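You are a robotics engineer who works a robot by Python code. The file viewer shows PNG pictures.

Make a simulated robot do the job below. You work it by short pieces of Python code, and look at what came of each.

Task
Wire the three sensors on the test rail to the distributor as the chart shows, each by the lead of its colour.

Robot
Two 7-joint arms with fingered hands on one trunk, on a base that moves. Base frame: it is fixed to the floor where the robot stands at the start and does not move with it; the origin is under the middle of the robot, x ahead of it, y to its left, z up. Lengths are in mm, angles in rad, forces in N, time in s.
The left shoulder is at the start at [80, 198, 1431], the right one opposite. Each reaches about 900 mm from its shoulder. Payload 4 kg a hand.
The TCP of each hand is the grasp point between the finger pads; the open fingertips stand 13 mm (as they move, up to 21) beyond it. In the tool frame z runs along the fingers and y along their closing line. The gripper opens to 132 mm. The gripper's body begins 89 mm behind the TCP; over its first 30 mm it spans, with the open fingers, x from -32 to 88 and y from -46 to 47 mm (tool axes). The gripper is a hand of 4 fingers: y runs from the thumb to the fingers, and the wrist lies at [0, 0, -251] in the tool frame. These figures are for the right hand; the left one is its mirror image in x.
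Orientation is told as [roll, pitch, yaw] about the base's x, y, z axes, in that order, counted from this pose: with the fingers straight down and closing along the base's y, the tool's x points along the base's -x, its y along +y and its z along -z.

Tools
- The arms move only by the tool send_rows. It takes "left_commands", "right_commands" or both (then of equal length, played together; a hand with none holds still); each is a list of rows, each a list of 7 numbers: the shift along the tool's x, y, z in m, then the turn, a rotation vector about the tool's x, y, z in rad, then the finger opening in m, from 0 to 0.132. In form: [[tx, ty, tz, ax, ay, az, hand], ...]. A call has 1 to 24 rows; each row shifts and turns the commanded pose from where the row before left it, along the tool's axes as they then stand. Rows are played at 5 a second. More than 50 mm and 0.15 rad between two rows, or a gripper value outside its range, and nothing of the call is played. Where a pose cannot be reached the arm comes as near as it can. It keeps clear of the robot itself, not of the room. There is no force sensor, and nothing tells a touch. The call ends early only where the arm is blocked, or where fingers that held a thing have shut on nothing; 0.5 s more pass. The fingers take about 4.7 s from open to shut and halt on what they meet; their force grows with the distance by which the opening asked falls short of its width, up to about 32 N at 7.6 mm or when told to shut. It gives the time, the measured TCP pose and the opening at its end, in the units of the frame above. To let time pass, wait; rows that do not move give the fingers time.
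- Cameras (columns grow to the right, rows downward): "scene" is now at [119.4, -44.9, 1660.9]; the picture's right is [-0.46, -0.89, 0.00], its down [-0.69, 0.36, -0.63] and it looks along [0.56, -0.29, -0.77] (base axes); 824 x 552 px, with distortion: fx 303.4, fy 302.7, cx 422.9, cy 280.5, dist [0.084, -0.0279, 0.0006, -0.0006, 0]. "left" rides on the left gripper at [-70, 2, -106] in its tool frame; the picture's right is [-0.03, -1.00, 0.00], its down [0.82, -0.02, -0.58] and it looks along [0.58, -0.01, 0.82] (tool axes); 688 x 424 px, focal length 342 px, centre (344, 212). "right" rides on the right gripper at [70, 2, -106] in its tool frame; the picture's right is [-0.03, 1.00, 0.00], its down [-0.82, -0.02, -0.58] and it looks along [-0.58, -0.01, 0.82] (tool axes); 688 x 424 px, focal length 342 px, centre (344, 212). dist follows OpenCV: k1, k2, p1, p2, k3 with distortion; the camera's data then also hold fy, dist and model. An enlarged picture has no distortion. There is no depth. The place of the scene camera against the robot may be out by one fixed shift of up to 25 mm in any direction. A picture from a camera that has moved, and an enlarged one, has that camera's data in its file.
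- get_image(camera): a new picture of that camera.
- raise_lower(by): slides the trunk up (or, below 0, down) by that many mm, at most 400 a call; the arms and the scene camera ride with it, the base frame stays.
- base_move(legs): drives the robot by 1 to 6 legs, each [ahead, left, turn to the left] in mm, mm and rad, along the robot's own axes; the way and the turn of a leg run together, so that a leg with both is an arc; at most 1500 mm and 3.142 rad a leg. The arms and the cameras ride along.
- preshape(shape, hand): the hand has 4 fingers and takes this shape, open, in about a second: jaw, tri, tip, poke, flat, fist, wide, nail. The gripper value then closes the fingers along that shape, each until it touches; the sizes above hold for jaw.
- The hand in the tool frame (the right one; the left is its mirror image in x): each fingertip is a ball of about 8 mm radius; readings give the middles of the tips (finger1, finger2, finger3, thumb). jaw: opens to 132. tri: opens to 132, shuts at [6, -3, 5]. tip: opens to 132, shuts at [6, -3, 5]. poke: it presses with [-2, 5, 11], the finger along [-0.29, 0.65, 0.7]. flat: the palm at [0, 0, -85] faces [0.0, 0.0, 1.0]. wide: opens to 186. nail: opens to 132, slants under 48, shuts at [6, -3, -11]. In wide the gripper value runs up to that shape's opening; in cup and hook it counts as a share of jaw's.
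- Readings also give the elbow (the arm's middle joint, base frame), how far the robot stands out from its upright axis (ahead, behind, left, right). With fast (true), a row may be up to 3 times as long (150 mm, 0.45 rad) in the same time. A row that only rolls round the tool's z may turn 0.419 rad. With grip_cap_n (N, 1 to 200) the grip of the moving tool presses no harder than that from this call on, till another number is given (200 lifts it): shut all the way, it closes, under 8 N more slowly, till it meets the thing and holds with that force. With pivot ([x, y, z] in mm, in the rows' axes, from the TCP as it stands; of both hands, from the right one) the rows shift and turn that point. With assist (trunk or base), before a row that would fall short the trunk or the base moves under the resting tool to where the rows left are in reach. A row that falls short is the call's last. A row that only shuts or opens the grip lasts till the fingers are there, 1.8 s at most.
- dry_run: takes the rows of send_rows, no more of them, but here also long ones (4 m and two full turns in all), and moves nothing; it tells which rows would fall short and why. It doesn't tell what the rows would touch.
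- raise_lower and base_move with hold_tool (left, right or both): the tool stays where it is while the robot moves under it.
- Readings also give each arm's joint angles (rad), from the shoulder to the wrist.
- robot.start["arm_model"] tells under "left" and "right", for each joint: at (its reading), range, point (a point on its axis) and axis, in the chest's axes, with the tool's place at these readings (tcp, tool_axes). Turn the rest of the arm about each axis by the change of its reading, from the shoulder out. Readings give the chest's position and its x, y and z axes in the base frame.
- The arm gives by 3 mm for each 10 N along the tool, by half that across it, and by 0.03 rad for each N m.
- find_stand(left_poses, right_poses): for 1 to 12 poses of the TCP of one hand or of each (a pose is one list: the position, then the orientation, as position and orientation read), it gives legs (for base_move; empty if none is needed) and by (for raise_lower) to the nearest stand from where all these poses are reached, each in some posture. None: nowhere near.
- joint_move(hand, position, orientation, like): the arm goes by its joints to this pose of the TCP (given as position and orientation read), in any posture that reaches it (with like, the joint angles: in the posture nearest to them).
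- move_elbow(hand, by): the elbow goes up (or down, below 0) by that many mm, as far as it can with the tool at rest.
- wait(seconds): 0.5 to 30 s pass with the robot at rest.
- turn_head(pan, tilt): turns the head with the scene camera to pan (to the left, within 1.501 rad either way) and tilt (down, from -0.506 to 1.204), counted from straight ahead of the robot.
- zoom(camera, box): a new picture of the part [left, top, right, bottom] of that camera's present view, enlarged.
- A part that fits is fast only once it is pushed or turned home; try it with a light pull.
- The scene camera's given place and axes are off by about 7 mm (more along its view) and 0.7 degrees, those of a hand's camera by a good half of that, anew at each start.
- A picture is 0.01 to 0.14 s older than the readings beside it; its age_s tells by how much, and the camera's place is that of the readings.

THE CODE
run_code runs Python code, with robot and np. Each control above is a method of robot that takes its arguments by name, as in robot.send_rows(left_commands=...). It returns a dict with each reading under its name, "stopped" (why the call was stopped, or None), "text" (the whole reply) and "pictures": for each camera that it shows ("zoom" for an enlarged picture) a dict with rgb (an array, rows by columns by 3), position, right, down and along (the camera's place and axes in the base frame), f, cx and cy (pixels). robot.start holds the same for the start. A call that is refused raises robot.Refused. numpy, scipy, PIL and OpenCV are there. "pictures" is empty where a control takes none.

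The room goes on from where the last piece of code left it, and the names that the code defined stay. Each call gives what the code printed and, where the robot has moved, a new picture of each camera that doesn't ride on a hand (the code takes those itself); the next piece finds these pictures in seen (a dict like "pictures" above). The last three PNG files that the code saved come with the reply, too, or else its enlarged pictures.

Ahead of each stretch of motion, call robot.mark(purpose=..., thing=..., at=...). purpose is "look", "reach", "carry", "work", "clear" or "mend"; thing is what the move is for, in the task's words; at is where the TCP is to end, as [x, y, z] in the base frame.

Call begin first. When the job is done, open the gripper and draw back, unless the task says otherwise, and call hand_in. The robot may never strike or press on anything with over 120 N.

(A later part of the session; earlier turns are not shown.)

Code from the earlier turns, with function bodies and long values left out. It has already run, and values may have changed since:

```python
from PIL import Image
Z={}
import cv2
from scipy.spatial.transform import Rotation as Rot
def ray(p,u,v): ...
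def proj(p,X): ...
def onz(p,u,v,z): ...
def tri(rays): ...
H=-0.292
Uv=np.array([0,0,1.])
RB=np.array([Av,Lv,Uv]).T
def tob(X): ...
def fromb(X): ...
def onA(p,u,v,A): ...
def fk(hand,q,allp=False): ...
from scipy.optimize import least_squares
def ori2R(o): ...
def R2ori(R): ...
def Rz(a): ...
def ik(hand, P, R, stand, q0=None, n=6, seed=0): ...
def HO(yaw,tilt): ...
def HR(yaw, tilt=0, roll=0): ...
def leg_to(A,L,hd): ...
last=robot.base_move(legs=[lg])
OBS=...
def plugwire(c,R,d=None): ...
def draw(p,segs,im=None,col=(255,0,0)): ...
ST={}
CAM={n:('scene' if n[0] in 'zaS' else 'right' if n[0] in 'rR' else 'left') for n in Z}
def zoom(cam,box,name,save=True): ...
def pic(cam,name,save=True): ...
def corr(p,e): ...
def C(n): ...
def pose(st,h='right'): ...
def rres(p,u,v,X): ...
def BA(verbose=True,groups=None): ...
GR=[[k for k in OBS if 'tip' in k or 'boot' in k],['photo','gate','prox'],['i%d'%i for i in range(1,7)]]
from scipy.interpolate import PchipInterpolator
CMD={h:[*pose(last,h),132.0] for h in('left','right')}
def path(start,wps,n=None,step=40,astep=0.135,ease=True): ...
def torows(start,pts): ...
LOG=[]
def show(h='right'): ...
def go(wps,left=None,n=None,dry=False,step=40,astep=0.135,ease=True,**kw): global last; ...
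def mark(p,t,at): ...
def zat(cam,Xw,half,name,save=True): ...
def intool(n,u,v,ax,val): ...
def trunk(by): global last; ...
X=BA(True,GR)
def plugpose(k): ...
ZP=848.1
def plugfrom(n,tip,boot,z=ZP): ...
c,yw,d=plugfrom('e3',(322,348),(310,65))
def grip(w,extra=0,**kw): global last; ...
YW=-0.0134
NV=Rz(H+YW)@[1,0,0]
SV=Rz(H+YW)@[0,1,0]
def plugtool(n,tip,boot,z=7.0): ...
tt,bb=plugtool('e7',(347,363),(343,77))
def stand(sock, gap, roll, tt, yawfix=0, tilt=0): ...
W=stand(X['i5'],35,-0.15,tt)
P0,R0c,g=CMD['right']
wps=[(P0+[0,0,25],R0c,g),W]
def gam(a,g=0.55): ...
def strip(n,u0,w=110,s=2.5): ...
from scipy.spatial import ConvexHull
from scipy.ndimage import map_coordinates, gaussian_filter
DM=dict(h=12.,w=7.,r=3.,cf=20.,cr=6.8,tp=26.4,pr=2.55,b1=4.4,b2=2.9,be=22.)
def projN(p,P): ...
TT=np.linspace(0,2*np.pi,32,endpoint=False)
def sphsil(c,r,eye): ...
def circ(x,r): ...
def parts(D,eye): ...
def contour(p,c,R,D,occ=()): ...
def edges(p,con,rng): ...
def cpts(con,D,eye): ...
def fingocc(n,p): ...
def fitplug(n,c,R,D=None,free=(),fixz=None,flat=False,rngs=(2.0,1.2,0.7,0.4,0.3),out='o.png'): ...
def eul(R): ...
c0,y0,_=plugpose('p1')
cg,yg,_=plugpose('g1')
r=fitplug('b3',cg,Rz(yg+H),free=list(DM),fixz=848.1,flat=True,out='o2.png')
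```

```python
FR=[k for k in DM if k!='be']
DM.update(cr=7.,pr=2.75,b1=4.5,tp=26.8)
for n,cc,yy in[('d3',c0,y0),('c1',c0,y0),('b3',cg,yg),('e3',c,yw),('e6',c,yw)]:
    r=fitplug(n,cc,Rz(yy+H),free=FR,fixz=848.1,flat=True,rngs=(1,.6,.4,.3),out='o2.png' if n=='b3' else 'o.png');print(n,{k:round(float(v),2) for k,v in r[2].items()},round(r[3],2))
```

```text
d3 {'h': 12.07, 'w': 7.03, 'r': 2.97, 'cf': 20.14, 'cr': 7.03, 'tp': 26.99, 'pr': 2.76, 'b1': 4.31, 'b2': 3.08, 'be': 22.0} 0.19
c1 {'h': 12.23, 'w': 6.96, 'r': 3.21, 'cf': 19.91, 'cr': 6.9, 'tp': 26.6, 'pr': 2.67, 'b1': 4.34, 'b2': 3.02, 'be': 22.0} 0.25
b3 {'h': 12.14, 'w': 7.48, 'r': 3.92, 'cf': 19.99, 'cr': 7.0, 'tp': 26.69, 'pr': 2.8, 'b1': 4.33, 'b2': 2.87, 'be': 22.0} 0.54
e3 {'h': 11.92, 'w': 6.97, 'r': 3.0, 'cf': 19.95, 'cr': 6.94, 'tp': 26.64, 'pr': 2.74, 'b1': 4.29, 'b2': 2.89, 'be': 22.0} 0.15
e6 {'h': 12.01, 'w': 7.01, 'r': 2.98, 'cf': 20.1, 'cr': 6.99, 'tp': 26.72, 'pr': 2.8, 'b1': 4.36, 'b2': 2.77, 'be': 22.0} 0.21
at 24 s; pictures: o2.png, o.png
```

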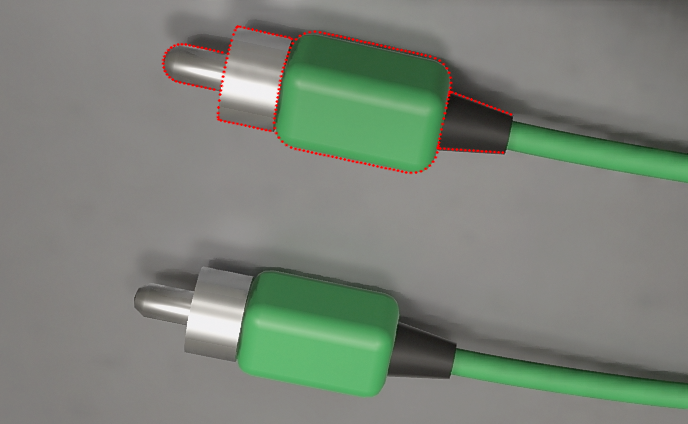

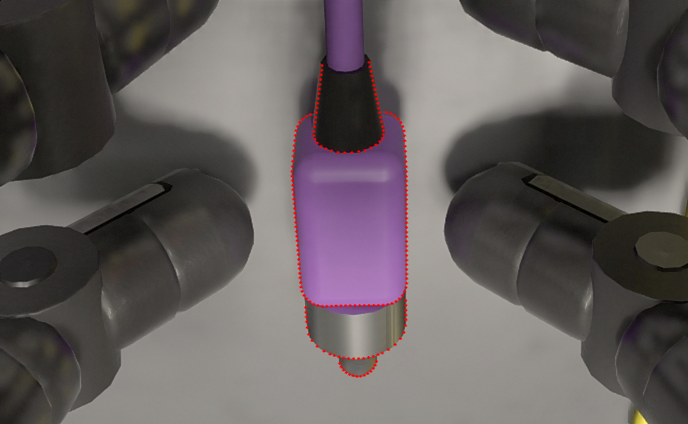

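```python
DM.update(h=12.,w=7.,r=3.,cf=20.03,cr=6.98,tp=26.72,pr=2.76,b1=4.32,b2=2.88)
for n in('e3','e6'):
    r=fitplug(n,c,Rz(yw+H),rngs=(1,.6,.4,.3),out=None);print(n,tob(r[0]),eul(r[1]),r[3])
RTP=np.diag([-1.,1,-1])
def inhand(n,init=None,out='o.png',rngs=(2,1.2,.7,.4,.3)):
    P,R=pose(ST[n]);ct,Rt=init or (np.array([-17.5,-0.7,7.]),RTP)
    cc,RR,_,e=fitplug(n,P+R@ct,R@Rt,out=out,rngs=rngs)
    ct=R.T@(cc-P);Rt=R.T@RR
    print(n,'tool centre',ct.round(2),'tool tip',(ct+Rt[:,0]*DM['tp']).round(2),'rel rpy',Rot.from_matrix(RTP.T@Rt).as_euler('xyz').round(3),'| world tip',tob(cc+RR[:,0]*DM['tp']).round(2),'rpy',eul(RR),'res',round(e,2))
    return ct,Rt
inhand('e7',out=None);inhand('f1',out=None);IH=inhand('f3')
OBS['i5']+=[('f4',344.5,157)];OBS['i4']+=[('f4',604,184)];OBS['i6']+=[('f4',101.5,130.5)]
OBS['i4']=[o if o[0]!='d4' else ('d4',540,223) for o in OBS['i4']]
OBS['i4']=[o if o[0]!='c2' else ('c2',286,342) for o in OBS['i4']];OBS['i3']=[o if o[0]!='c2' else ('c2',380.5,80) for o in OBS['i3']]
print(proj(C('f4'),X['i5']))
Xo=X;X=BA(True,GR)
IH=inhand('f3',IH)
```

```text
e3 [ 837.608 -677.405  847.43 ] [ 0.003 -0.002 -1.48 ] 0.14168609242459992
e6 [ 838.508 -677.08   848.135] [ 0.002 -0.001 -1.481] 0.2194880781961713
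e7 tool centre [-17.48  -1.13   5.87] tool tip [-44.18  -1.48   6.55] rel rpy [ 0.007  0.026 -0.013] | world tip [ 839.7  -704.52  848.3 ] rpy [ 0.005  0.027 -1.49 ] res 0.27
f1 tool centre [-17.51  -0.07   8.36] tool tip [-44.18  -0.98   7.08] rel rpy [ 0.009 -0.048 -0.034] | world tip [ 923.95 -701.05  916.82] rpy [-0.141 -0.049 -0.039] res 0.38
f3 tool centre [-17.56  -0.07   8.43] tool tip [-44.23  -1.01   7.13] rel rpy [ 0.004 -0.049 -0.035] | world tip [ 924.   -701.09  916.77] rpy [-0.146 -0.051 -0.039] res 0.38
[348.854 162.191]
photo [ 968.5 -203.   918.7] [('z5', [1.3, 0.0]), ('a2', [-0.4, -0.2]), ('d5', [0.1, 0.2])]
gate [ 966.8 -302.9  918.7] [('z5', [1.5, -0.1]), ('a2', [-0.4, -0.2]), ('d5', [0.1, 0.2])]
prox [ 965.3 -402.8  918.7] [('z5', [1.3, -0.0]), ('a2', [-0.2, -0.1]), ('d5', [-0.0, 0.1])]
i1 [ 965.5 -518.5  916.8] [('z6', [0.9, 1.1]), ('a3', [-0.4, -0.2]), ('d5', [0.2, 0.1])]
i2 [ 964.7 -564.8  916.8] [('z6', [1.0, 1.2]), ('a3', [-0.5, -0.3]), ('d5', [0.2, 0.2])]
i3 [ 963.8 -611.2  916.8] [('z6', [1.4, 1.2]), ('a3', [0.1, -0.2]), ('c2', [0.1, -0.1]), ('d5', [0.8, 0.1])]
i4 [ 963.6 -657.1  916.8] [('z6', [1.1, 1.1]), ('a3', [-0.4, -0.5]), ('c2', [0.5, 0.1]), ('d4', [-0.5, -0.0]), ('d5', [-0.2, 0.2]), ('f4', [0.2, 0.4])]
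i5 [ 962.4 -703.2  916.8] [('z6', [0.9, 1.3]), ('a3', [-0.2, -0.1]), ('f4', [-0.0, 0.0])]
i6 [ 961.4 -748.9  916.8] [('z6', [0.9, 1.4]), ('a3', [-0.5, 0.3]), ('f4', [-0.0, 0.0])]
y1tip [ 899.8 -387.4  848. ] [('z4', [1.1, 1.0]), ('a1', [-0.2, -0.5]), ('r1', [-0.9, 2.8]), ('b1', [0.1, -0.5])]
y2tip [ 855.9 -392.2  848. ] [('z4', [1.2, 1.4]), ('a1', [-0.0, -0.3]), ('r1', [-0.5, 2.7]), ('b1', [0.1, -0.3])]
y1boot [ 904.8 -435.6  848.2] [('z4', [0.9, 1.1]), ('a1', [-0.6, -0.3]), ('b1', [-0.1, -0.1]), ('d5', [-0.0, 0.1])]
y2boot [ 861.3 -440.5  848.2] [('z4', [0.7, 0.7]), ('a1', [-0.8, -0.4]), ('b1', [-0.1, -0.2]), ('d5', [0.2, -0.1])]
p1boot [ 839.2 -655.6  848. ] [('z7', [0.5, 1.2]), ('a4', [-0.6, -0.5]), ('b2', [0.2, -0.1]), ('c1', [0.5, -0.4]), ('d3', [-0.3, 0.4])]
p2boot [ 795.3 -660.5  848.1] [('z7', [0.4, 1.5]), ('a4', [-0.3, -0.4]), ('b2', [0.1, -0.2]), ('c1', [0.5, -0.5]), ('d3', [-0.2, 0.4])]
g1boot [816.  203.1 848.2] [('z3', [1.4, 1.0]), ('a5', [0.3, 0.1]), ('b3', [-0.1, -0.1])]
g2boot [773.3 212.4 848.2] [('z3', [1.6, 0.9]), ('a5', [0.2, 0.1]), ('b3', [-0.1, -0.1])]
p1tip [ 844.5 -704.3  848. ] [('b2', [-0.2, 0.2]), ('a4', [-0.6, -0.5]), ('z7', [1.1, 0.9]), ('c1', [0.4, 0.0]), ('d3', [-0.3, -0.1])]
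p2tip [ 800.5 -709.1  848.1] [('b2', [-0.3, -0.0]), ('a4', [-0.6, -0.6]), ('z7', [1.1, 0.9]), ('c1', [0.5, -0.1]), ('d3', [-0.3, -0.1])]
g1tip [825.9 250.6 848.2] [('b3', [-0.2, -0.0]), ('a5', [0.5, 0.1]), ('z3', [1.4, 0.9])]
g2tip [783.1 259.9 848.1] [('b3', [-0.0, -0.0]), ('z3', [0.9, 0.9])]
a6 right 0 [ 1.3 -0.8]
a6 right 1 [ 1.1 -1.1]
b4 left 3 [-1.7  0.6]
b4 left 2 [-2.8 -0.1]
R1 right 3 [ 2.2 -0.4]
R1 right 0 [-0.4 -1.5]
R1 right 2 [-0.3 -0.5]
R1 right 1 [ 1.1 -0.2]
L1 left 0 [1.1 0.4]
L1 left 3 [-1.  -0.2]
L1 left 1 [-0.4  0.1]
L1 left 2 [1. 0.]
c3 right 3 [0.6 0.8]
c3 right 0 [-0.5 -0.5]
c3 right 2 [-1.  -0.3]
c3 right 1 [0.  0.6]
{'scene': array([ 1.366, -5.958, 34.495, -8.778,  6.062, 10.362]), 'right': array([ 2.47 , -0.603,  4.964,  0.273,  9.878,  5.201]), 'left': array([-3.54 , -1.592,  4.867,  4.217, -9.573, -1.817])} cost 34.98639413425749 sd [2.  2.1 0.9 2.4 2.  1.5 0.4 0.4 0.6 1.3 1.4 1.5 1.  0.8 0.8 4.7 4.8 4.3]
f3 tool centre [-17.93  -0.05   8.66] tool tip [-44.6   -1.03   7.34] rel rpy [ 0.004 -0.049 -0.037] | world tip [ 924.37 -701.15  916.56] rpy [-0.146 -0.051 -0.041] res 0.39
at 24 s; pictures: o.png
```

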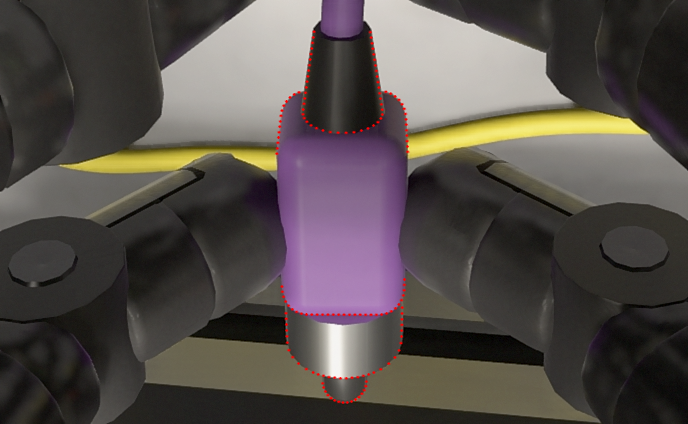

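```python
grip(0.0)
zoom('right',[240,168,430,285],'f5',False)
IH=inhand('f5',IH)
pic('right','R8');
```

```text
t 24.6 stopped None | TCP [ 879.8 -698.6  923.8] ori [-0.151  0.002 -0.015] w 0.0 | cmd [ 879.5 -698.4  925.1] [-0.15   0.    -0.013]
 tips [[18.3, 5.4, 7.1], [-18.1, 12.1, 6.2], [-18.0, -12.5, 4.5], [19.0, -4.6, 5.8]] q [0.595, 0.597, 0.648, 0.611, 2.225, 2.213, 0.185] chest z 1282.7
f5 tool centre [-17.77  -0.47   7.95] tool tip [-44.31  -0.73   4.91] rel rpy [-0.001 -0.114 -0.01 ] | world tip [ 924.12 -700.71  918.97] rpy [-0.153 -0.112 -0.007] res 0.4
at 25 s; pictures: scene, o.png, R8.png
```

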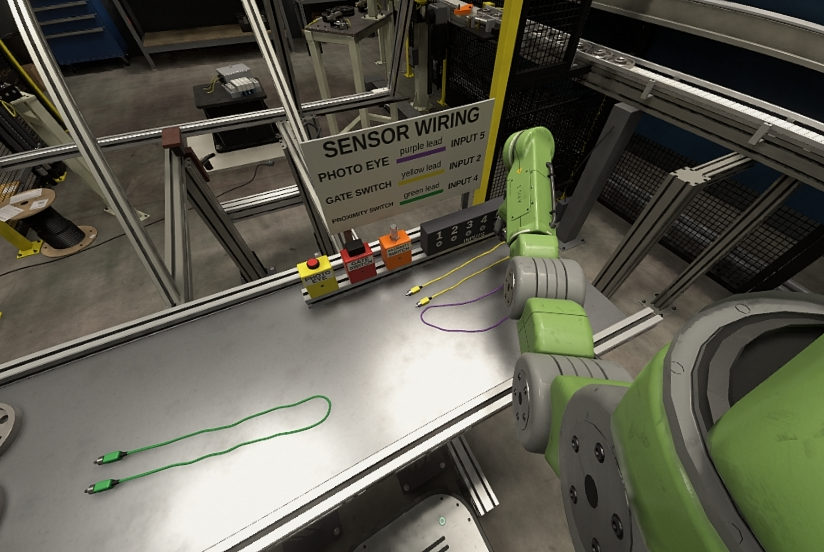

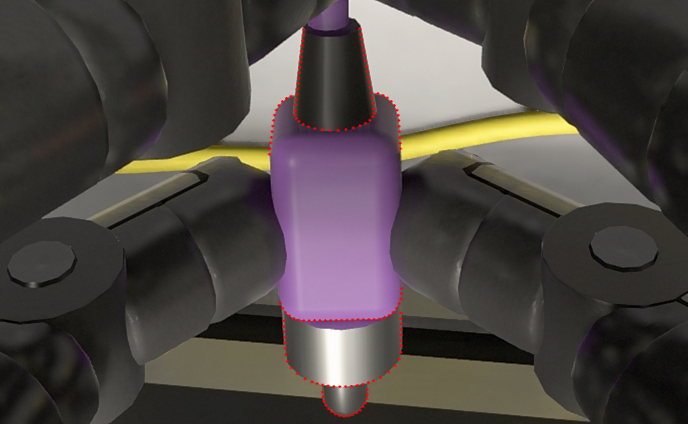

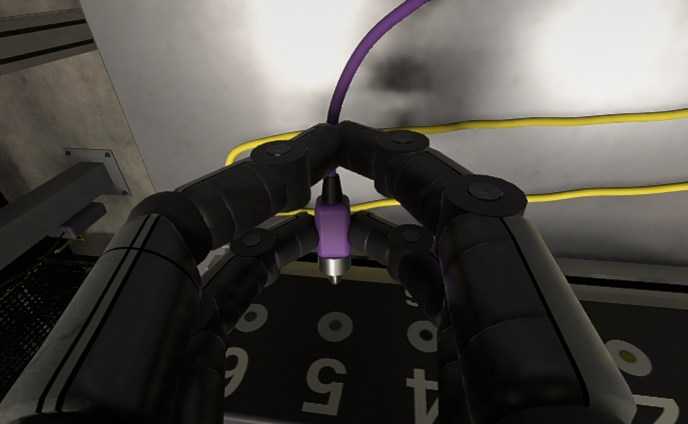

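```python
def aim(sock,gap,R,IH):
    tt=IH[0]+IH[1][:,0]*DM['tp']
    return (sock-NV*(gap+DM['pr'])-R@tt,R,CMD['right'][2])
Rw=HR(YW,-0.085,-0.2);print(eul(Rw@IH[1]))
Rw=Rz(YW-eul(Rw@IH[1])[2])@Rw
W=aim(X['i5'],6,Rw,IH);print(tob(W[0]))
go([W,aim(X['i5'],-15,Rw,IH)],dry=True,step=8)
mark('carry','purple lead to input 5',W[0])
go([W],step=8)
zoom('right',[225,168,445,304],'f6',False)
IH=inhand('f6',IH)
zoom('right',[265,250,405,336],'f7')
print(proj(C('f7'),X['i5']))
pic('right','R9');
```

```text
[-0.202 -0.03  -0.017]
[ 909.952 -700.184  925.162]
8 every row is in reach
right fingertips at the last pose, as now bent (base frame): [[674.0, -929.0, 918.0], [709.0, -935.0, 916.0], [703.0, -957.0, 921.0], [671.0, -935.0, 923.0]]
t 26.5 stopped None | TCP [ 910.9 -700.7  925.4] ori [-0.198  0.079 -0.026] w 0.0 | cmd [ 910.  -700.2  925.2] [-0.201  0.083 -0.027]
 tips [[17.7, 6.9, 6.5], [-18.1, 11.5, 5.0], [-18.5, -11.8, 4.7], [19.0, -1.2, 4.4]] q [0.538, 0.866, 0.407, 0.459, 2.211, 2.1, 0.316] chest z 1282.6
f6 tool centre [-16.49  -0.65   9.4 ] tool tip [-42.96  -0.85   5.75] rel rpy [-0.003 -0.137 -0.008] | world tip [ 953.18 -703.72  916.56] rpy [-0.202 -0.057 -0.006] res 0.37
[355.674 218.57 ]
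at 27 s; pictures: scene, o.png, f7.png, R9.png
```

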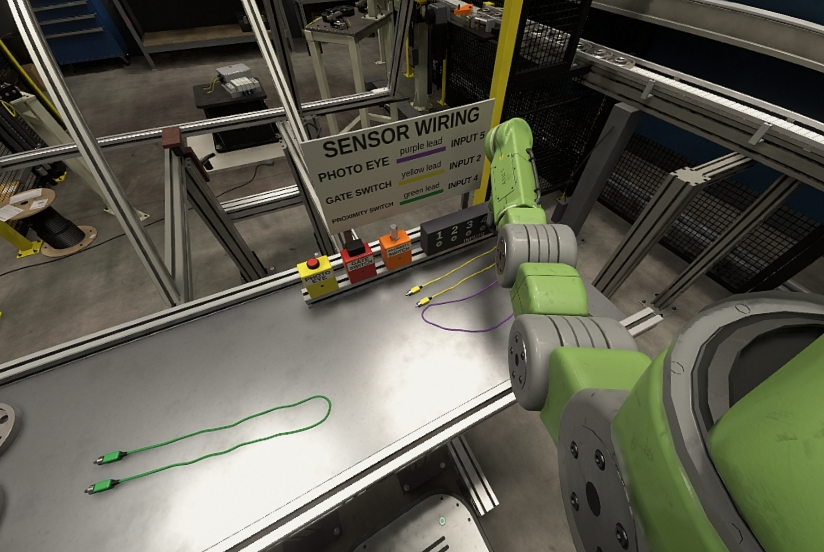

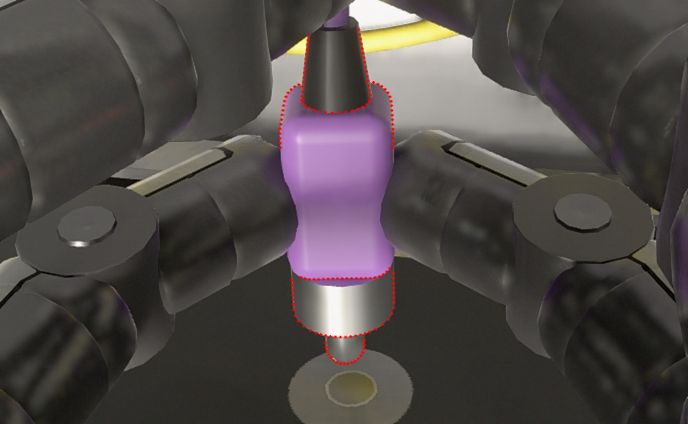

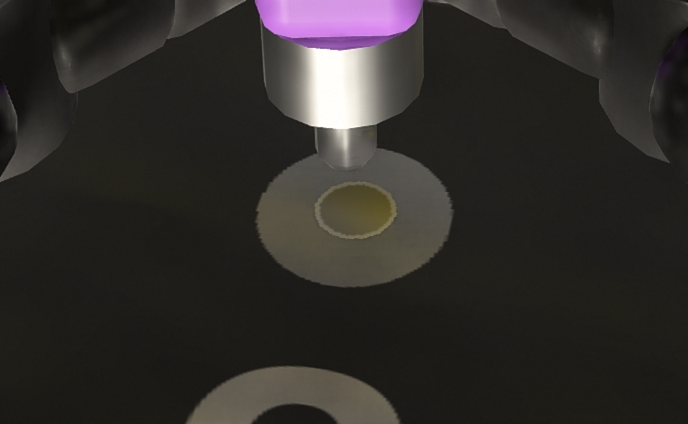

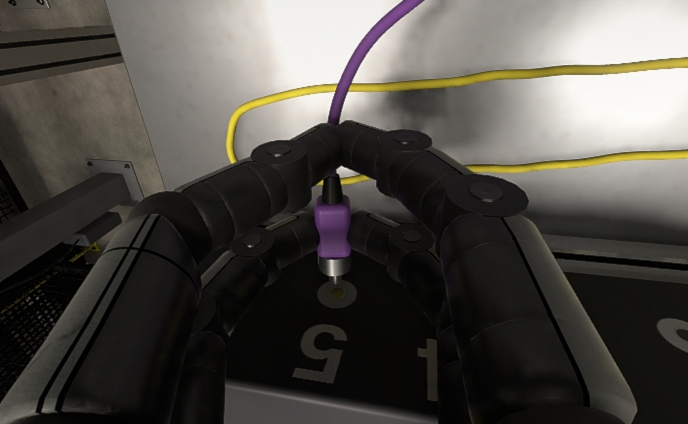

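```python
def fitring(n,c,r,rngs=(1.2,.6,.3,.2),skip=None,fixr=True):
    p=C(n);t=np.linspace(0,2*np.pi,90,endpoint=False);B=np.outer(np.cos(t),SV)+np.outer(np.sin(t),Uv)
    for rg in rngs:
        s=p['f']/((c-p['position'])@p['along']);uv=projN(p,c+r*B);e=np.roll(uv,-1,0)-np.roll(uv,1,0);N=np.c_[e[:,1],-e[:,0]];N/=np.linalg.norm(N,axis=1)[:,None]
        ok=np.array([(6<a<p['rgb'].shape[1]-6 and 6<b<p['rgb'].shape[0]-6 and not(skip and skip(a,b))) for a,b in uv])
        con=[(0,0,0,0,a,b) for a,b in zip(uv[ok],N[ok])];E,w=edges(p,con,max(1.5,rg*s))
        sol=least_squares(lambda x:w*((projN(p,c+x+r*B[ok])-E)*N[ok]).sum(1)/0.7,np.zeros(3),loss='soft_l1');c=c+sol.x
    return c
for r in(9.4,9.6,9.8):
    print(r,tob(fitring('f4',X['i5']+NV*.5,r)),tob(fitring('f7',X['i5'],r,skip=lambda a,b:305<a<385 and b<180)),tob(fitring('d4',X['i4']+NV*.5,r)),tob(fitring('c2',X['i4']+NV*.5,r)),tob(fitring('f4',X['i4']+NV*.5,r,skip=lambda a,b:a>640)))
print(tob(tri([ray(C('f4'),344.5,157),ray(C('f7'),356,210)])[0]))
for A in(961.4,962.4,963.4): print(tob(onA(C('f7'),356,210,A)))
```

```text
9.4 [ 968.122 -704.141  912.857] [ 965.944 -704.31   912.641] [ 967.28  -658.54   914.687] [ 966.147 -658.834  911.358] [ 968.314 -656.661  913.34 ]
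9.6 [ 971.402 -704.707  910.472] [ 968.388 -704.94   910.173] [ 970.066 -659.921  912.436] [ 968.907 -660.191  905.894] [ 971.641 -656.219  910.938]
9.8 [ 974.682 -705.272  908.091] [ 970.831 -705.573  907.707] [ 972.856 -661.303  910.183] [ 971.646 -661.532  900.478] [ 974.967 -655.775  908.537]
[ 958.726 -702.466  919.487]
[ 961.4   -703.091  916.752]
[ 962.4   -703.35   915.738]
[ 963.4   -703.608  914.723]
at 27 s; pictures: none, as the robot has not moved
```

```python
def push(dl,dz,dist,first=1.5,per=3.0):
    P,R,g=CMD['right'];P1=P+SV*dl+Uv*dz+NV*first
    go([(P1,R,g),(P1+NV*(dist-first),R,g)],step=per,ease=False)
mark('work','purple plug into input 5',CMD['right'][0]+NV*15)
push(0.7,0.6,15.0)
zoom('right',[225,168,445,304],'f8')
IH=inhand('f8',IH)
```

```text
t 28.0 stopped None | TCP [ 920.7 -700.5  923.8] ori [-0.198  0.084 -0.027] w 0.0 | cmd [ 925.  -699.7  925.8] [-0.201  0.083 -0.027]
 tips [[17.7, 6.9, 6.5], [-18.1, 11.5, 5.0], [-18.5, -11.8, 4.7], [19.0, -1.2, 4.4]] q [0.525, 0.981, 0.288, 0.412, 2.244, 2.037, 0.374] chest z 1281.3
f8 tool centre [-16.82  -0.61   7.67] tool tip [-43.32  -0.89   4.31] rel rpy [-0.003 -0.126 -0.011] | world tip [ 963.5  -703.38  916.13] rpy [-0.201 -0.042 -0.012] res 0.29
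at 28 s; pictures: scene, f8.png, o.png
```

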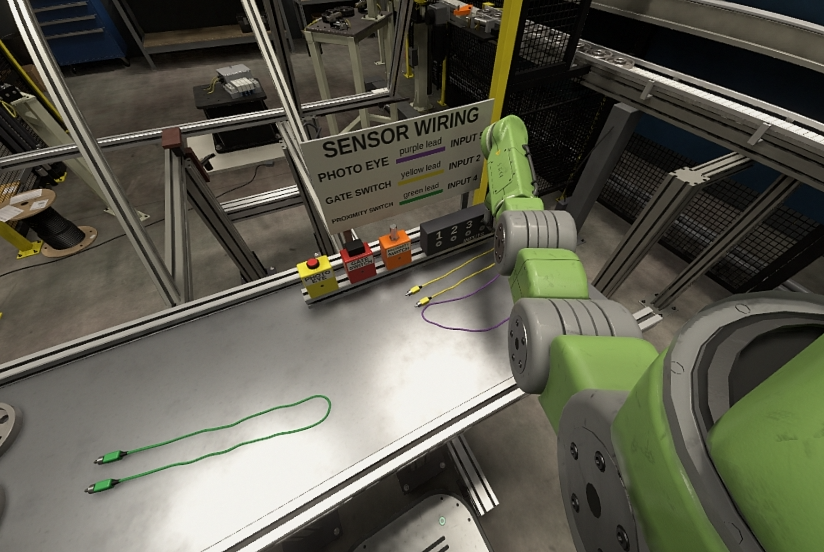

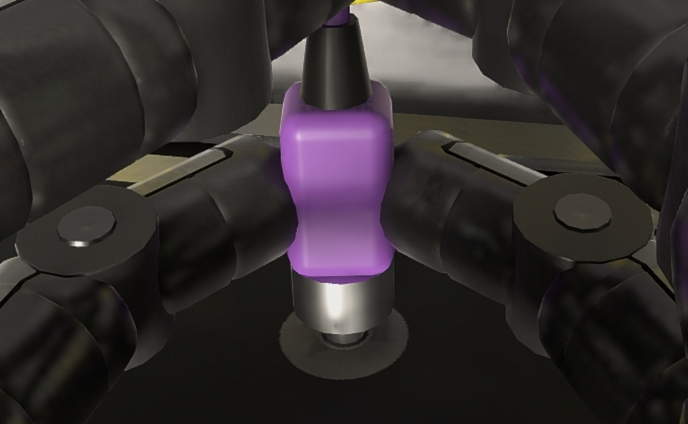

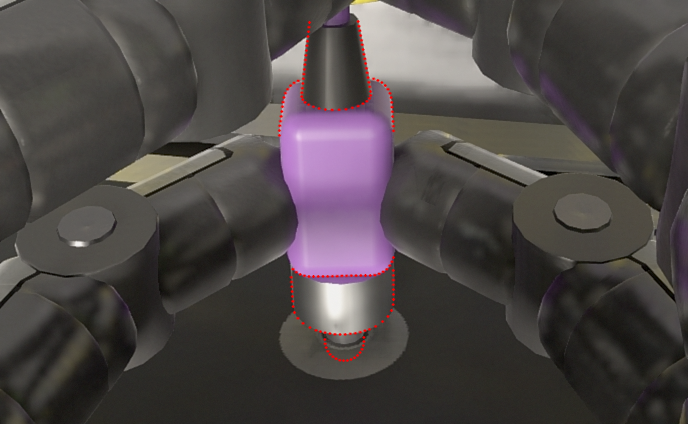

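```python
print(last['text'][last['text'].index('right_position'):])
def seat(n,sock):
    P,R=pose(ST[n]);cf=P+R@(IH[0]+IH[1][:,0]*DM['cf']);dd=sock-cf
    print('collar front to socket: along',round(dd@NV,2),'left',round(dd@SV,2),'up',round(dd[2],2))
P,R,g=CMD['right'];go([(P+NV*4.5,R,g)],n=2,ease=False)
zoom('right',[225,168,445,304],'f9')
IH=inhand('f9',IH,out=None);seat('f9',fromb([961,-703,917.3]))
zoom('right',[278,235,393,306],'f10');
```

```text
right_position: [680.1, -935.9, 923.8]
right_orientation: [-0.198, 0.084, -0.319]
right_width: 0.0
right_shape: jaw
right_fingertips: [[17.7, 6.9, 6.5], [-18.1, 11.5, 5.0], [-18.5, -11.8, 4.7], [19.0, -1.2, 4.4]]
right_joint angles: [0.525, 0.981, 0.288, 0.412, 2.244, 2.037, 0.374]
right_elbow: [504.5, -672.9, 1171.5]
right joints allow a turn about the tool's z of: [2.618, -3.491]
trunk travel left (down, up): [-689.0, 151.0]
robot x, y, heading: [265.0, -234.7, -0.275]
stands out: [674.0, 275.0, 563.0, 603.0]
chest position: [265.3, -237.4, 1281.3]
chest axes: [[0.9607, -0.2775, -0.0005], [0.2775, 0.9607, 0.0005], [0.0004, -0.0006, 1.0]]
head pan, tilt: [-0.482, 0.883]
t 28.9 stopped None | TCP [ 926.9 -700.6  923.8] ori [-0.198  0.084 -0.027] w 0.0 | cmd [ 929.5 -699.7  925.8] [-0.201  0.083 -0.027]
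 tips [[17.7, 6.9, 6.5], [-18.1, 11.5, 5.0], [-18.5, -11.8, 4.7], [19.0, -1.2, 4.4]] q [0.522, 1.03, 0.236, 0.393, 2.26, 2.009, 0.396] chest z 1281.3
f9 tool centre [-16.72   0.26   6.88] tool tip [-43.25   0.06   3.65] rel rpy [-0.002 -0.121 -0.008] | world tip [ 969.68 -702.44  916.59] rpy [-0.2   -0.036 -0.011] res 0.27
collar front to socket: along -1.99 left -0.66 up 0.95
at 29 s; pictures: scene, f9.png, f10.png
```

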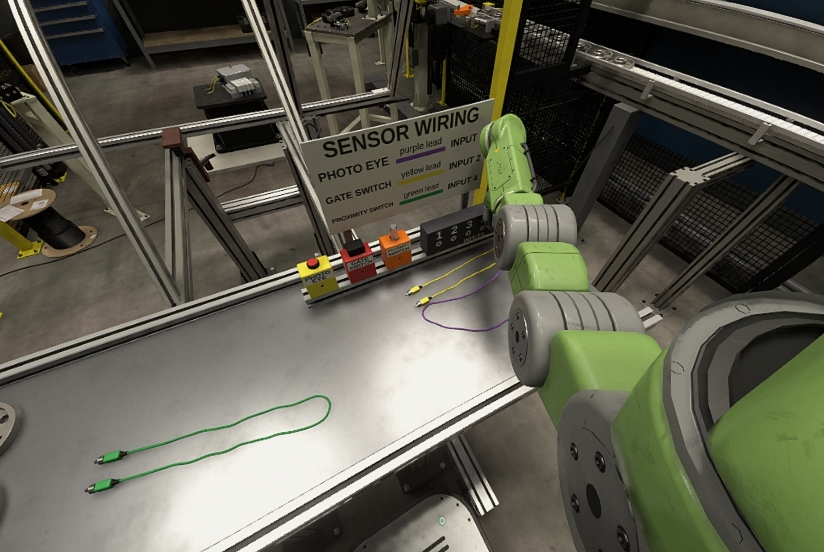

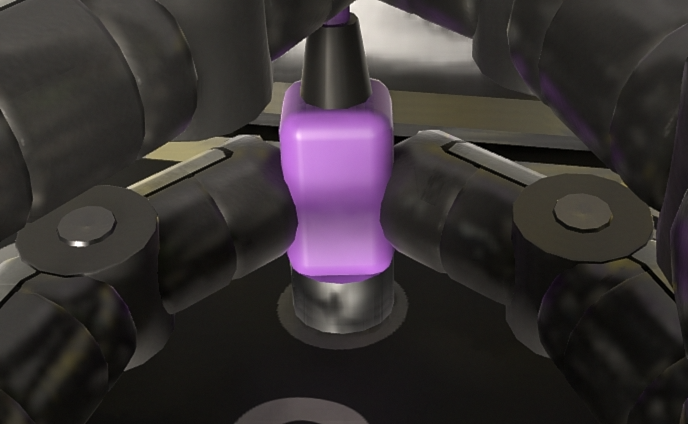

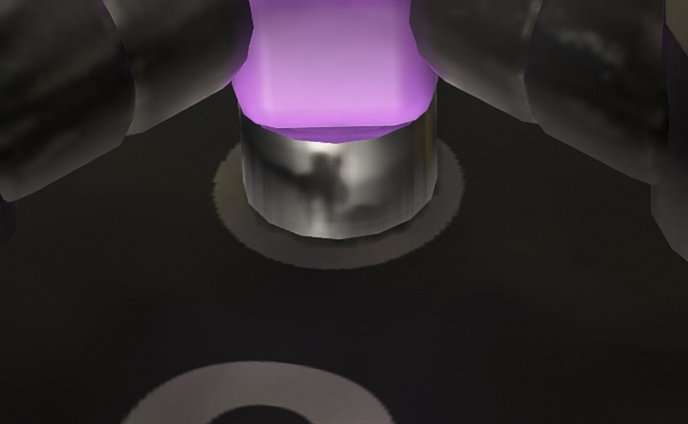

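```python
P,R,g=CMD['right'];go([(P+NV*2.5,R,g)],n=1,ease=False)
zoom('right',[225,168,445,304],'f11',False)
IH=inhand('f11',IH,out=None)
zoom('right',[278,235,393,306],'f12');
```

```text
t 29.4 stopped None | TCP [ 927.2 -700.4  923.9] ori [-0.198  0.084 -0.029] w 0.0 | cmd [ 932.  -699.8  925.8] [-0.201  0.083 -0.027]
 tips [[17.7, 6.9, 6.5], [-18.1, 11.5, 5.0], [-18.5, -11.8, 4.7], [19.0, -1.2, 4.4]] q [0.52, 1.049, 0.215, 0.386, 2.265, 1.997, 0.407] chest z 1282.1
f11 tool centre [-16.44   0.23   6.8 ] tool tip [-42.95   0.04   3.46] rel rpy [-0.006 -0.125 -0.007] | world tip [ 969.66 -702.32  916.91] rpy [-0.204 -0.04  -0.011] res 0.27
at 29 s; pictures: scene, f12.png
```

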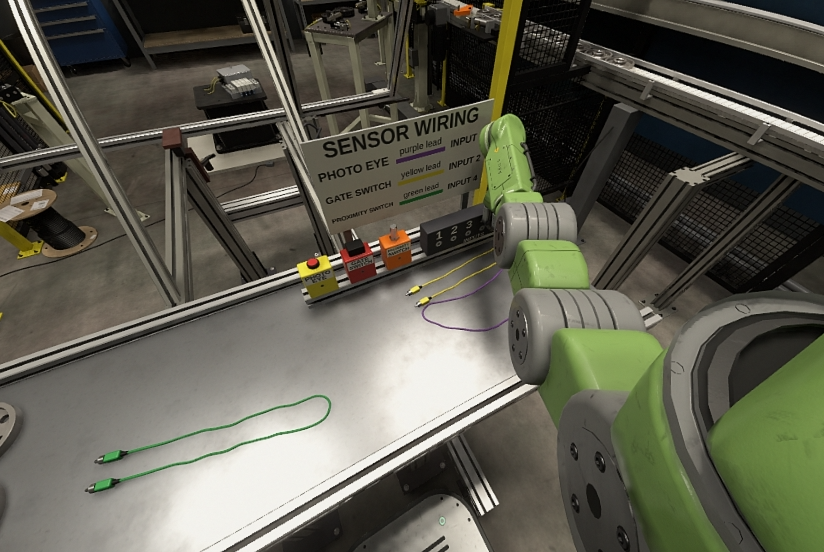

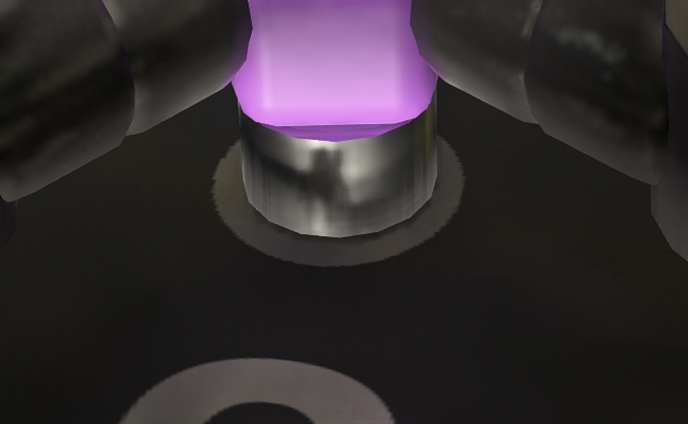

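```python
P,R,g=CMD['right'];go([(P-NV*7.0,R,g)],n=2,ease=False)
zoom('right',[225,168,445,304],'f13',False)
IH=inhand('f13',IH,out=None)
zoom('right',[278,235,393,306],'f14');
```

```text
t 30.0 stopped None | TCP [ 926.6 -700.3  924. ] ori [-0.198  0.08  -0.027] w 0.0 | cmd [ 925.  -699.7  925.8] [-0.201  0.083 -0.027]
 tips [[17.7, 6.9, 6.5], [-18.1, 11.5, 5.0], [-18.5, -11.8, 4.7], [19.0, -1.2, 4.4]] q [0.524, 0.993, 0.276, 0.41, 2.25, 2.03, 0.38] chest z 1282.0
f13 tool centre [-16.35   0.04   9.04] tool tip [-42.91  -0.27   6.22] rel rpy [-0.003 -0.106 -0.012] | world tip [ 968.86 -702.93  914.54] rpy [-0.202 -0.026 -0.018] res 0.3
at 30 s; pictures: scene, f14.png
```

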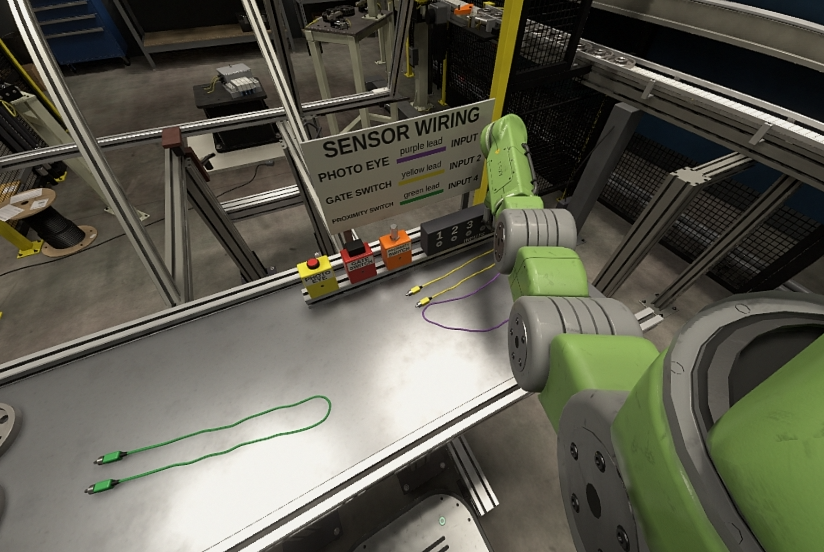

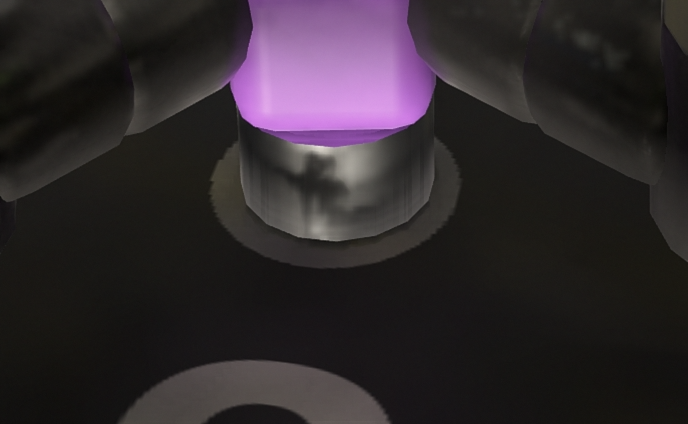

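```python
P,R,g=CMD['right']
mark('clear','purple plug in input 5',P+[0,0,30])
grip(27.)
c,yw,d=plugfrom('R5',(187,251),(175,163))
T=c-17*d;T[2]=905
up=(P-R[:,2]*30-NV*3,R,27.)
mark('reach','purple lead, other plug',T)
mid=((P+T)/2*[1,1,0]+[0,0,962],HR(yw/2,0,-0.05),27.)
go([up,mid,(T,HR(yw),27.)],step=18)
pic('right','R10');
```

```text
t 31.2 stopped None | TCP [ 924.4 -700.   924.4] ori [-0.198  0.078 -0.027] w 28.4 | cmd [ 925.  -699.7  925.8] [-0.201  0.083 -0.027]
 tips [[18.1, 22.2, 4.4], [-18.1, 21.7, 5.0], [-18.2, -22.0, 5.2], [18.4, -21.3, 5.1]] q [0.524, 0.984, 0.283, 0.415, 2.25, 2.032, 0.375] chest z 1282.0
len 47.7 centre [ 773.8 -683.1  848.1] yaw -1.646
t 34.9 stopped None | TCP [ 776.3 -666.2  903.6] ori [ 0.003  0.004 -1.644] w 28.7 | cmd [ 775.1 -666.1  905. ] [ 0.     0.    -1.646]
 tips [[18.6, 21.6, 4.8], [-18.1, 21.7, 5.0], [-17.9, -20.7, 4.5], [18.4, -21.3, 5.1]] q [0.724, 0.237, 0.724, 1.068, 1.957, 2.749, 1.312] chest z 1282.1
at 35 s; pictures: scene, R10.png
```

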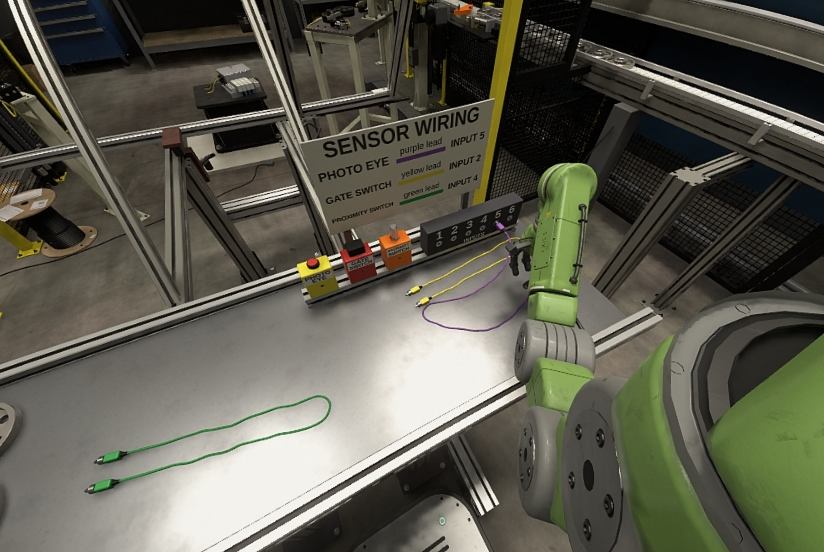

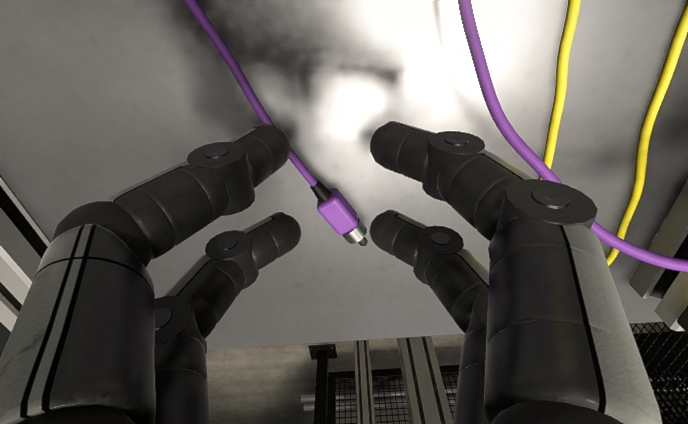

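```python
zoom('right',[255,160,425,265],'g1',False)
c,yw,d=plugfrom('R10',(363,241),(316,187))
def flatfit(n,c,yw,out='o.png',rngs=(2,1.2,.7,.4,.3)):
    c,R,_,e=fitplug(n,c,Rz(yw+H),fixz=ZP,out=out,rngs=rngs)
    d=R[:,0]*[1,1,0];d/=np.linalg.norm(d);print('fit',tob(c).round(1),eul(R),round(e,2));return c,eul(R)[2],d
c,yw,d=flatfit('g1',c,yw)
zoom('scene',[400,200,560,340],'g2')
zat('scene',X['i5']-NV*20,24,'g3');
```

```text
len 46.0 centre [ 772.6 -709.9  848.1] yaw -1.057
fit [ 772.1 -708.8  848.1] [-0.013  0.004 -1.073] 0.19
at 35 s; pictures: o.png, g2.png, g3.png
```

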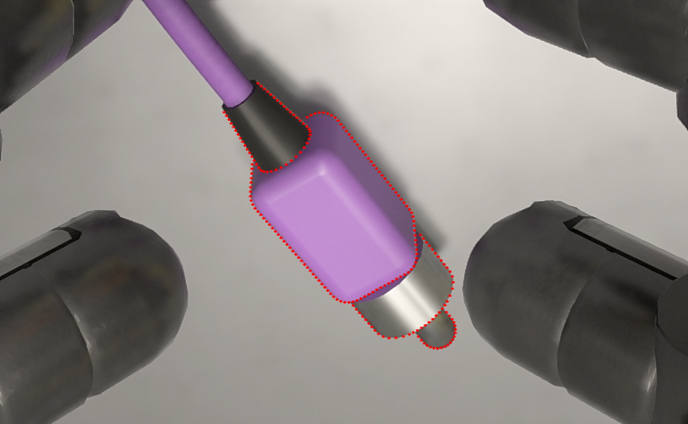

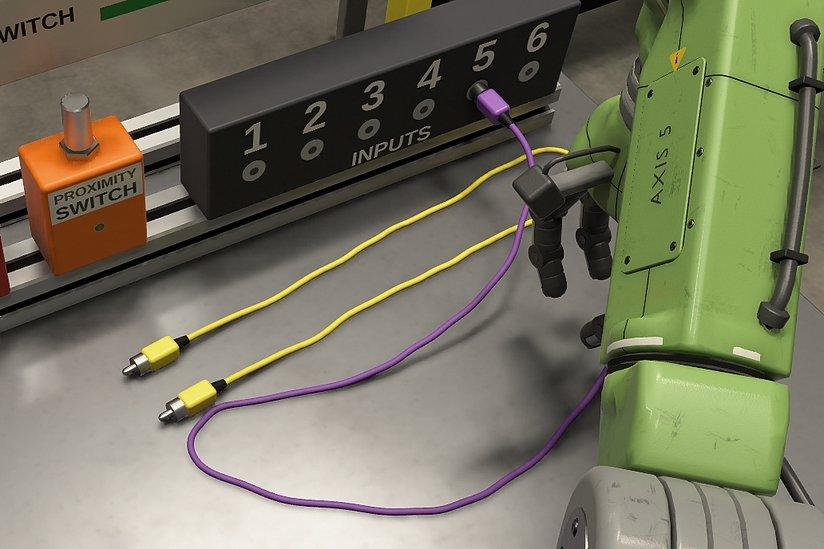

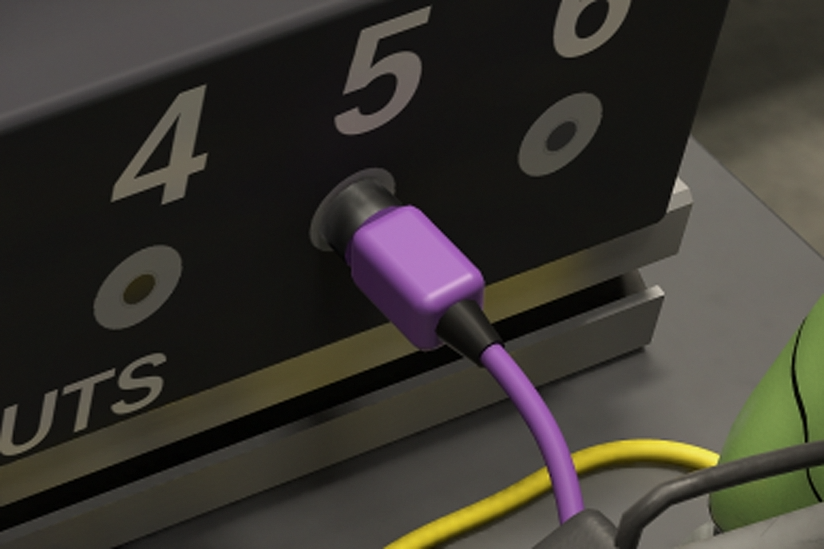

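```python
def gon(wn,dry=False,**kw):
    # waypoints with row counts, smooth through them
    global last
    W=[CMD['right']]+[w for w,n in wn];s=np.r_[0,np.cumsum([n for w,n in wn])];u=np.arange(1,s[-1]+1)
    s2=np.r_[-1,s,s[-1]+1];ext=lambda a:np.array([a[0]]+list(a)+[a[-1]])
    P=PchipInterpolator(s2,ext([a[0] for a in W]))(u)
    E=np.unwrap([R2ori(a[1]) for a in W],axis=0);Rs=[ori2R(e) for e in PchipInterpolator(s,E)(u)]
    G=[W[min(np.searchsorted(s,k),len(W)-1)][2] for k in u]
    rows=torows(CMD['right'],list(zip(P,Rs,G)));a=np.array(rows)
    print(len(rows),'rows, max step',np.linalg.norm(a[:,:3],axis=1).max().round(4),np.linalg.norm(a[:,3:6],axis=1).max().round(3))
    if dry: print(robot.dry_run(right_commands=rows)['text']);return
    last=robot.send_rows(right_commands=rows,**kw);LOG.append(last);CMD['right']=list(W[-1])
    tail=last['text'].split('head pan, tilt')[1].split('\n')[1:]
    if tail: print(tail)
    show()
def grasp_pose(c,yw,d,w,tilt=-0.05):
    R=HR(yw,tilt);B=c+0.5*d;B[2]=850.3
    return (B-R@[-18,-0.4,5.2],R,w)
G=grasp_pose(c,yw,d,32.)
mark('reach','purple lead, other plug',G[0])
gon([((G[0]+[0,0,20],G[1],32.),6),(G,5)])
zoom('right',[225,168,445,304],'g4');
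```

```text
11 rows, max step 0.0095 0.146
t 37.5 stopped None | TCP [ 764.6 -694.1  857.3] ori [ 0.     0.043 -1.073] w 32.9 | cmd [ 764.2 -693.4  856.4] [ 0.     0.05  -1.073]
 tips [[18.1, 23.4, 4.6], [-18.5, 23.7, 5.5], [-18.0, -23.1, 5.0], [19.0, -23.3, 4.9]] q [0.787, 0.307, 0.635, 0.932, 2.194, 2.47, 0.911] chest z 1281.8
at 37 s; pictures: scene, g4.png
```

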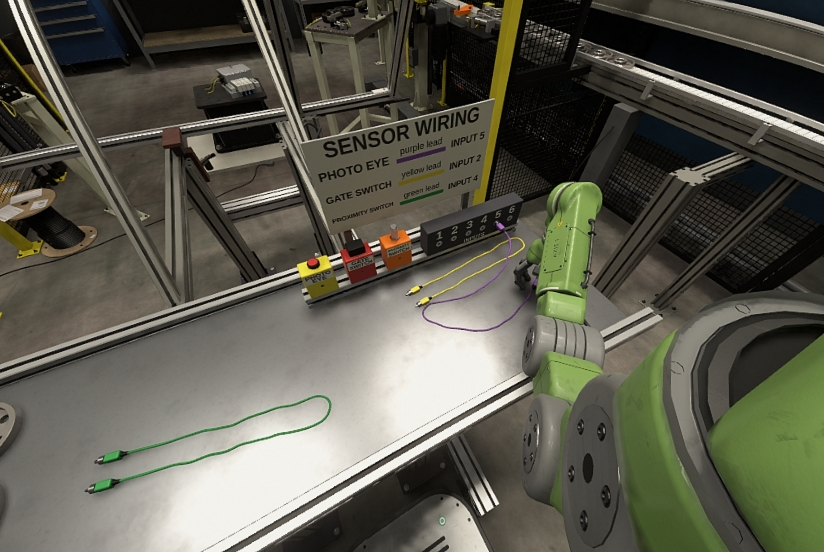

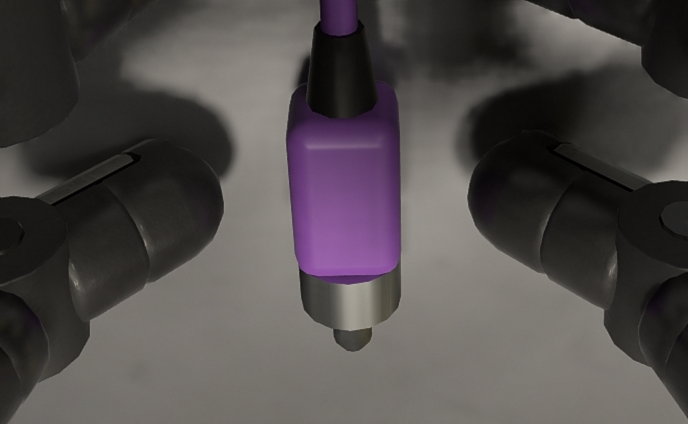

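```python
grip(0.)
zoom('right',[225,168,445,304],'g5',False);IH=inhand('g5')
P,R,g=CMD['right']
Rw=HR(YW,-0.07,0);W=aim(X['photo']-[0,0,1.5],32,Rw,IH)
CW=[((P+[0,0,30],R,0.),3),((fromb([755,-590,965]),HR(-0.7,0.2),0.),5),((fromb([765,-380,990]),HR(-0.25,0.33),0.),6),((fromb([800,-230,950]),HR(YW,0.15),0.),5),(W,5)]
gon(CW,dry=True)
```

```text
t 40.0 stopped None | TCP [ 765.5 -693.3  855.3] ori [-0.001  0.047 -1.074] w 0.0 | cmd [ 764.2 -693.4  856.4] [ 0.     0.05  -1.073]
 tips [[18.1, 5.7, 5.2], [-18.6, 10.8, 3.7], [-18.7, -12.3, 3.5], [18.8, -2.1, 5.0]] q [0.787, 0.309, 0.632, 0.929, 2.196, 2.47, 0.913] chest z 1281.8
g5 tool centre [-16.87  -1.72   5.77] tool tip [-43.27  -2.78   1.84] rel rpy [ 0.009 -0.147 -0.04 ] | world tip [ 783.59 -732.54  851.43] rpy [ 0.006 -0.101 -1.114] res 0.36
24 rows, max step 0.0388 0.118
every row is in reach
right fingertips at the last pose, as now bent (base frame): [[779.0, -435.0, 917.0], [814.0, -441.0, 917.0], [807.0, -463.0, 917.0], [775.0, -443.0, 918.0]]
at 40 s; pictures: scene, o.png
```

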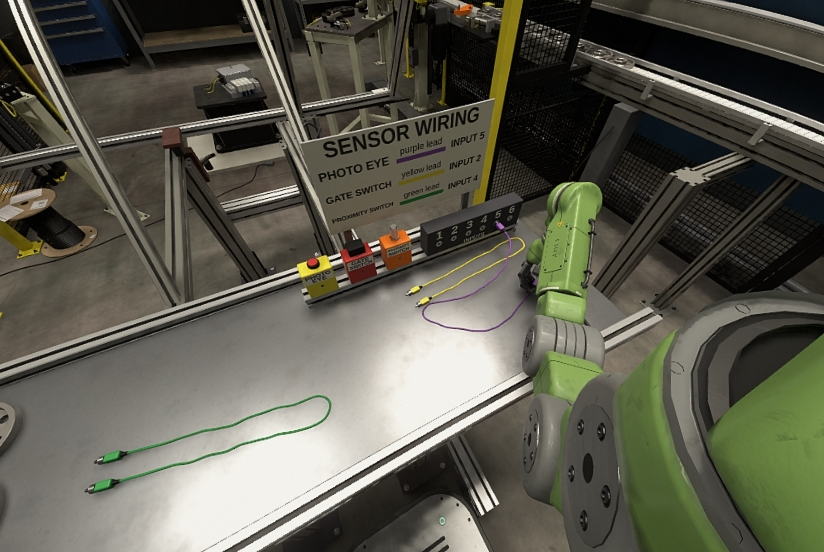

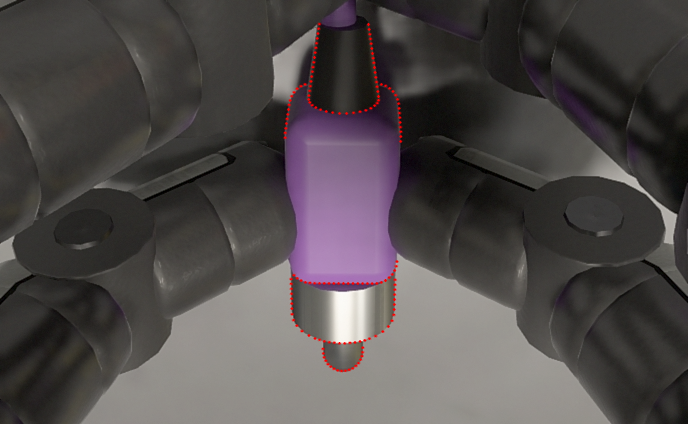

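```python
mark('carry','purple lead to photo eye',W[0])
gon(CW)
zoom('right',[225,168,445,304],'g6',False);IH=inhand('g6',IH)
zoom('right',[255,255,415,354],'g7');print(proj(C('g7'),X['photo']))
pic('right','R11');
```

```text
24 rows, max step 0.0388 0.118
t 46.3 stopped None | TCP [ 889.7 -199.   921.9] ori [ 0.     0.069 -0.015] w 0.0 | cmd [ 890.7 -199.2  922. ] [ 0.     0.07  -0.013]
 tips [[17.8, 6.7, 6.0], [-18.6, 10.8, 3.7], [-17.5, -11.2, 3.5], [18.8, -2.1, 5.0]] q [-0.274, 0.358, 0.794, 0.817, 1.96, 2.763, 0.675] chest z 1281.7
g6 tool centre [-10.73  -0.42  -3.35] tool tip [-37.45  -0.78  -3.54] rel rpy [ 0.435 -0.007 -0.013] | world tip [ 927.24 -200.37  922.85] rpy [ 0.434  0.062 -0.028] res 0.52
[328.589 344.635]
at 47 s; pictures: scene, o.png, g7.png, R11.png
```

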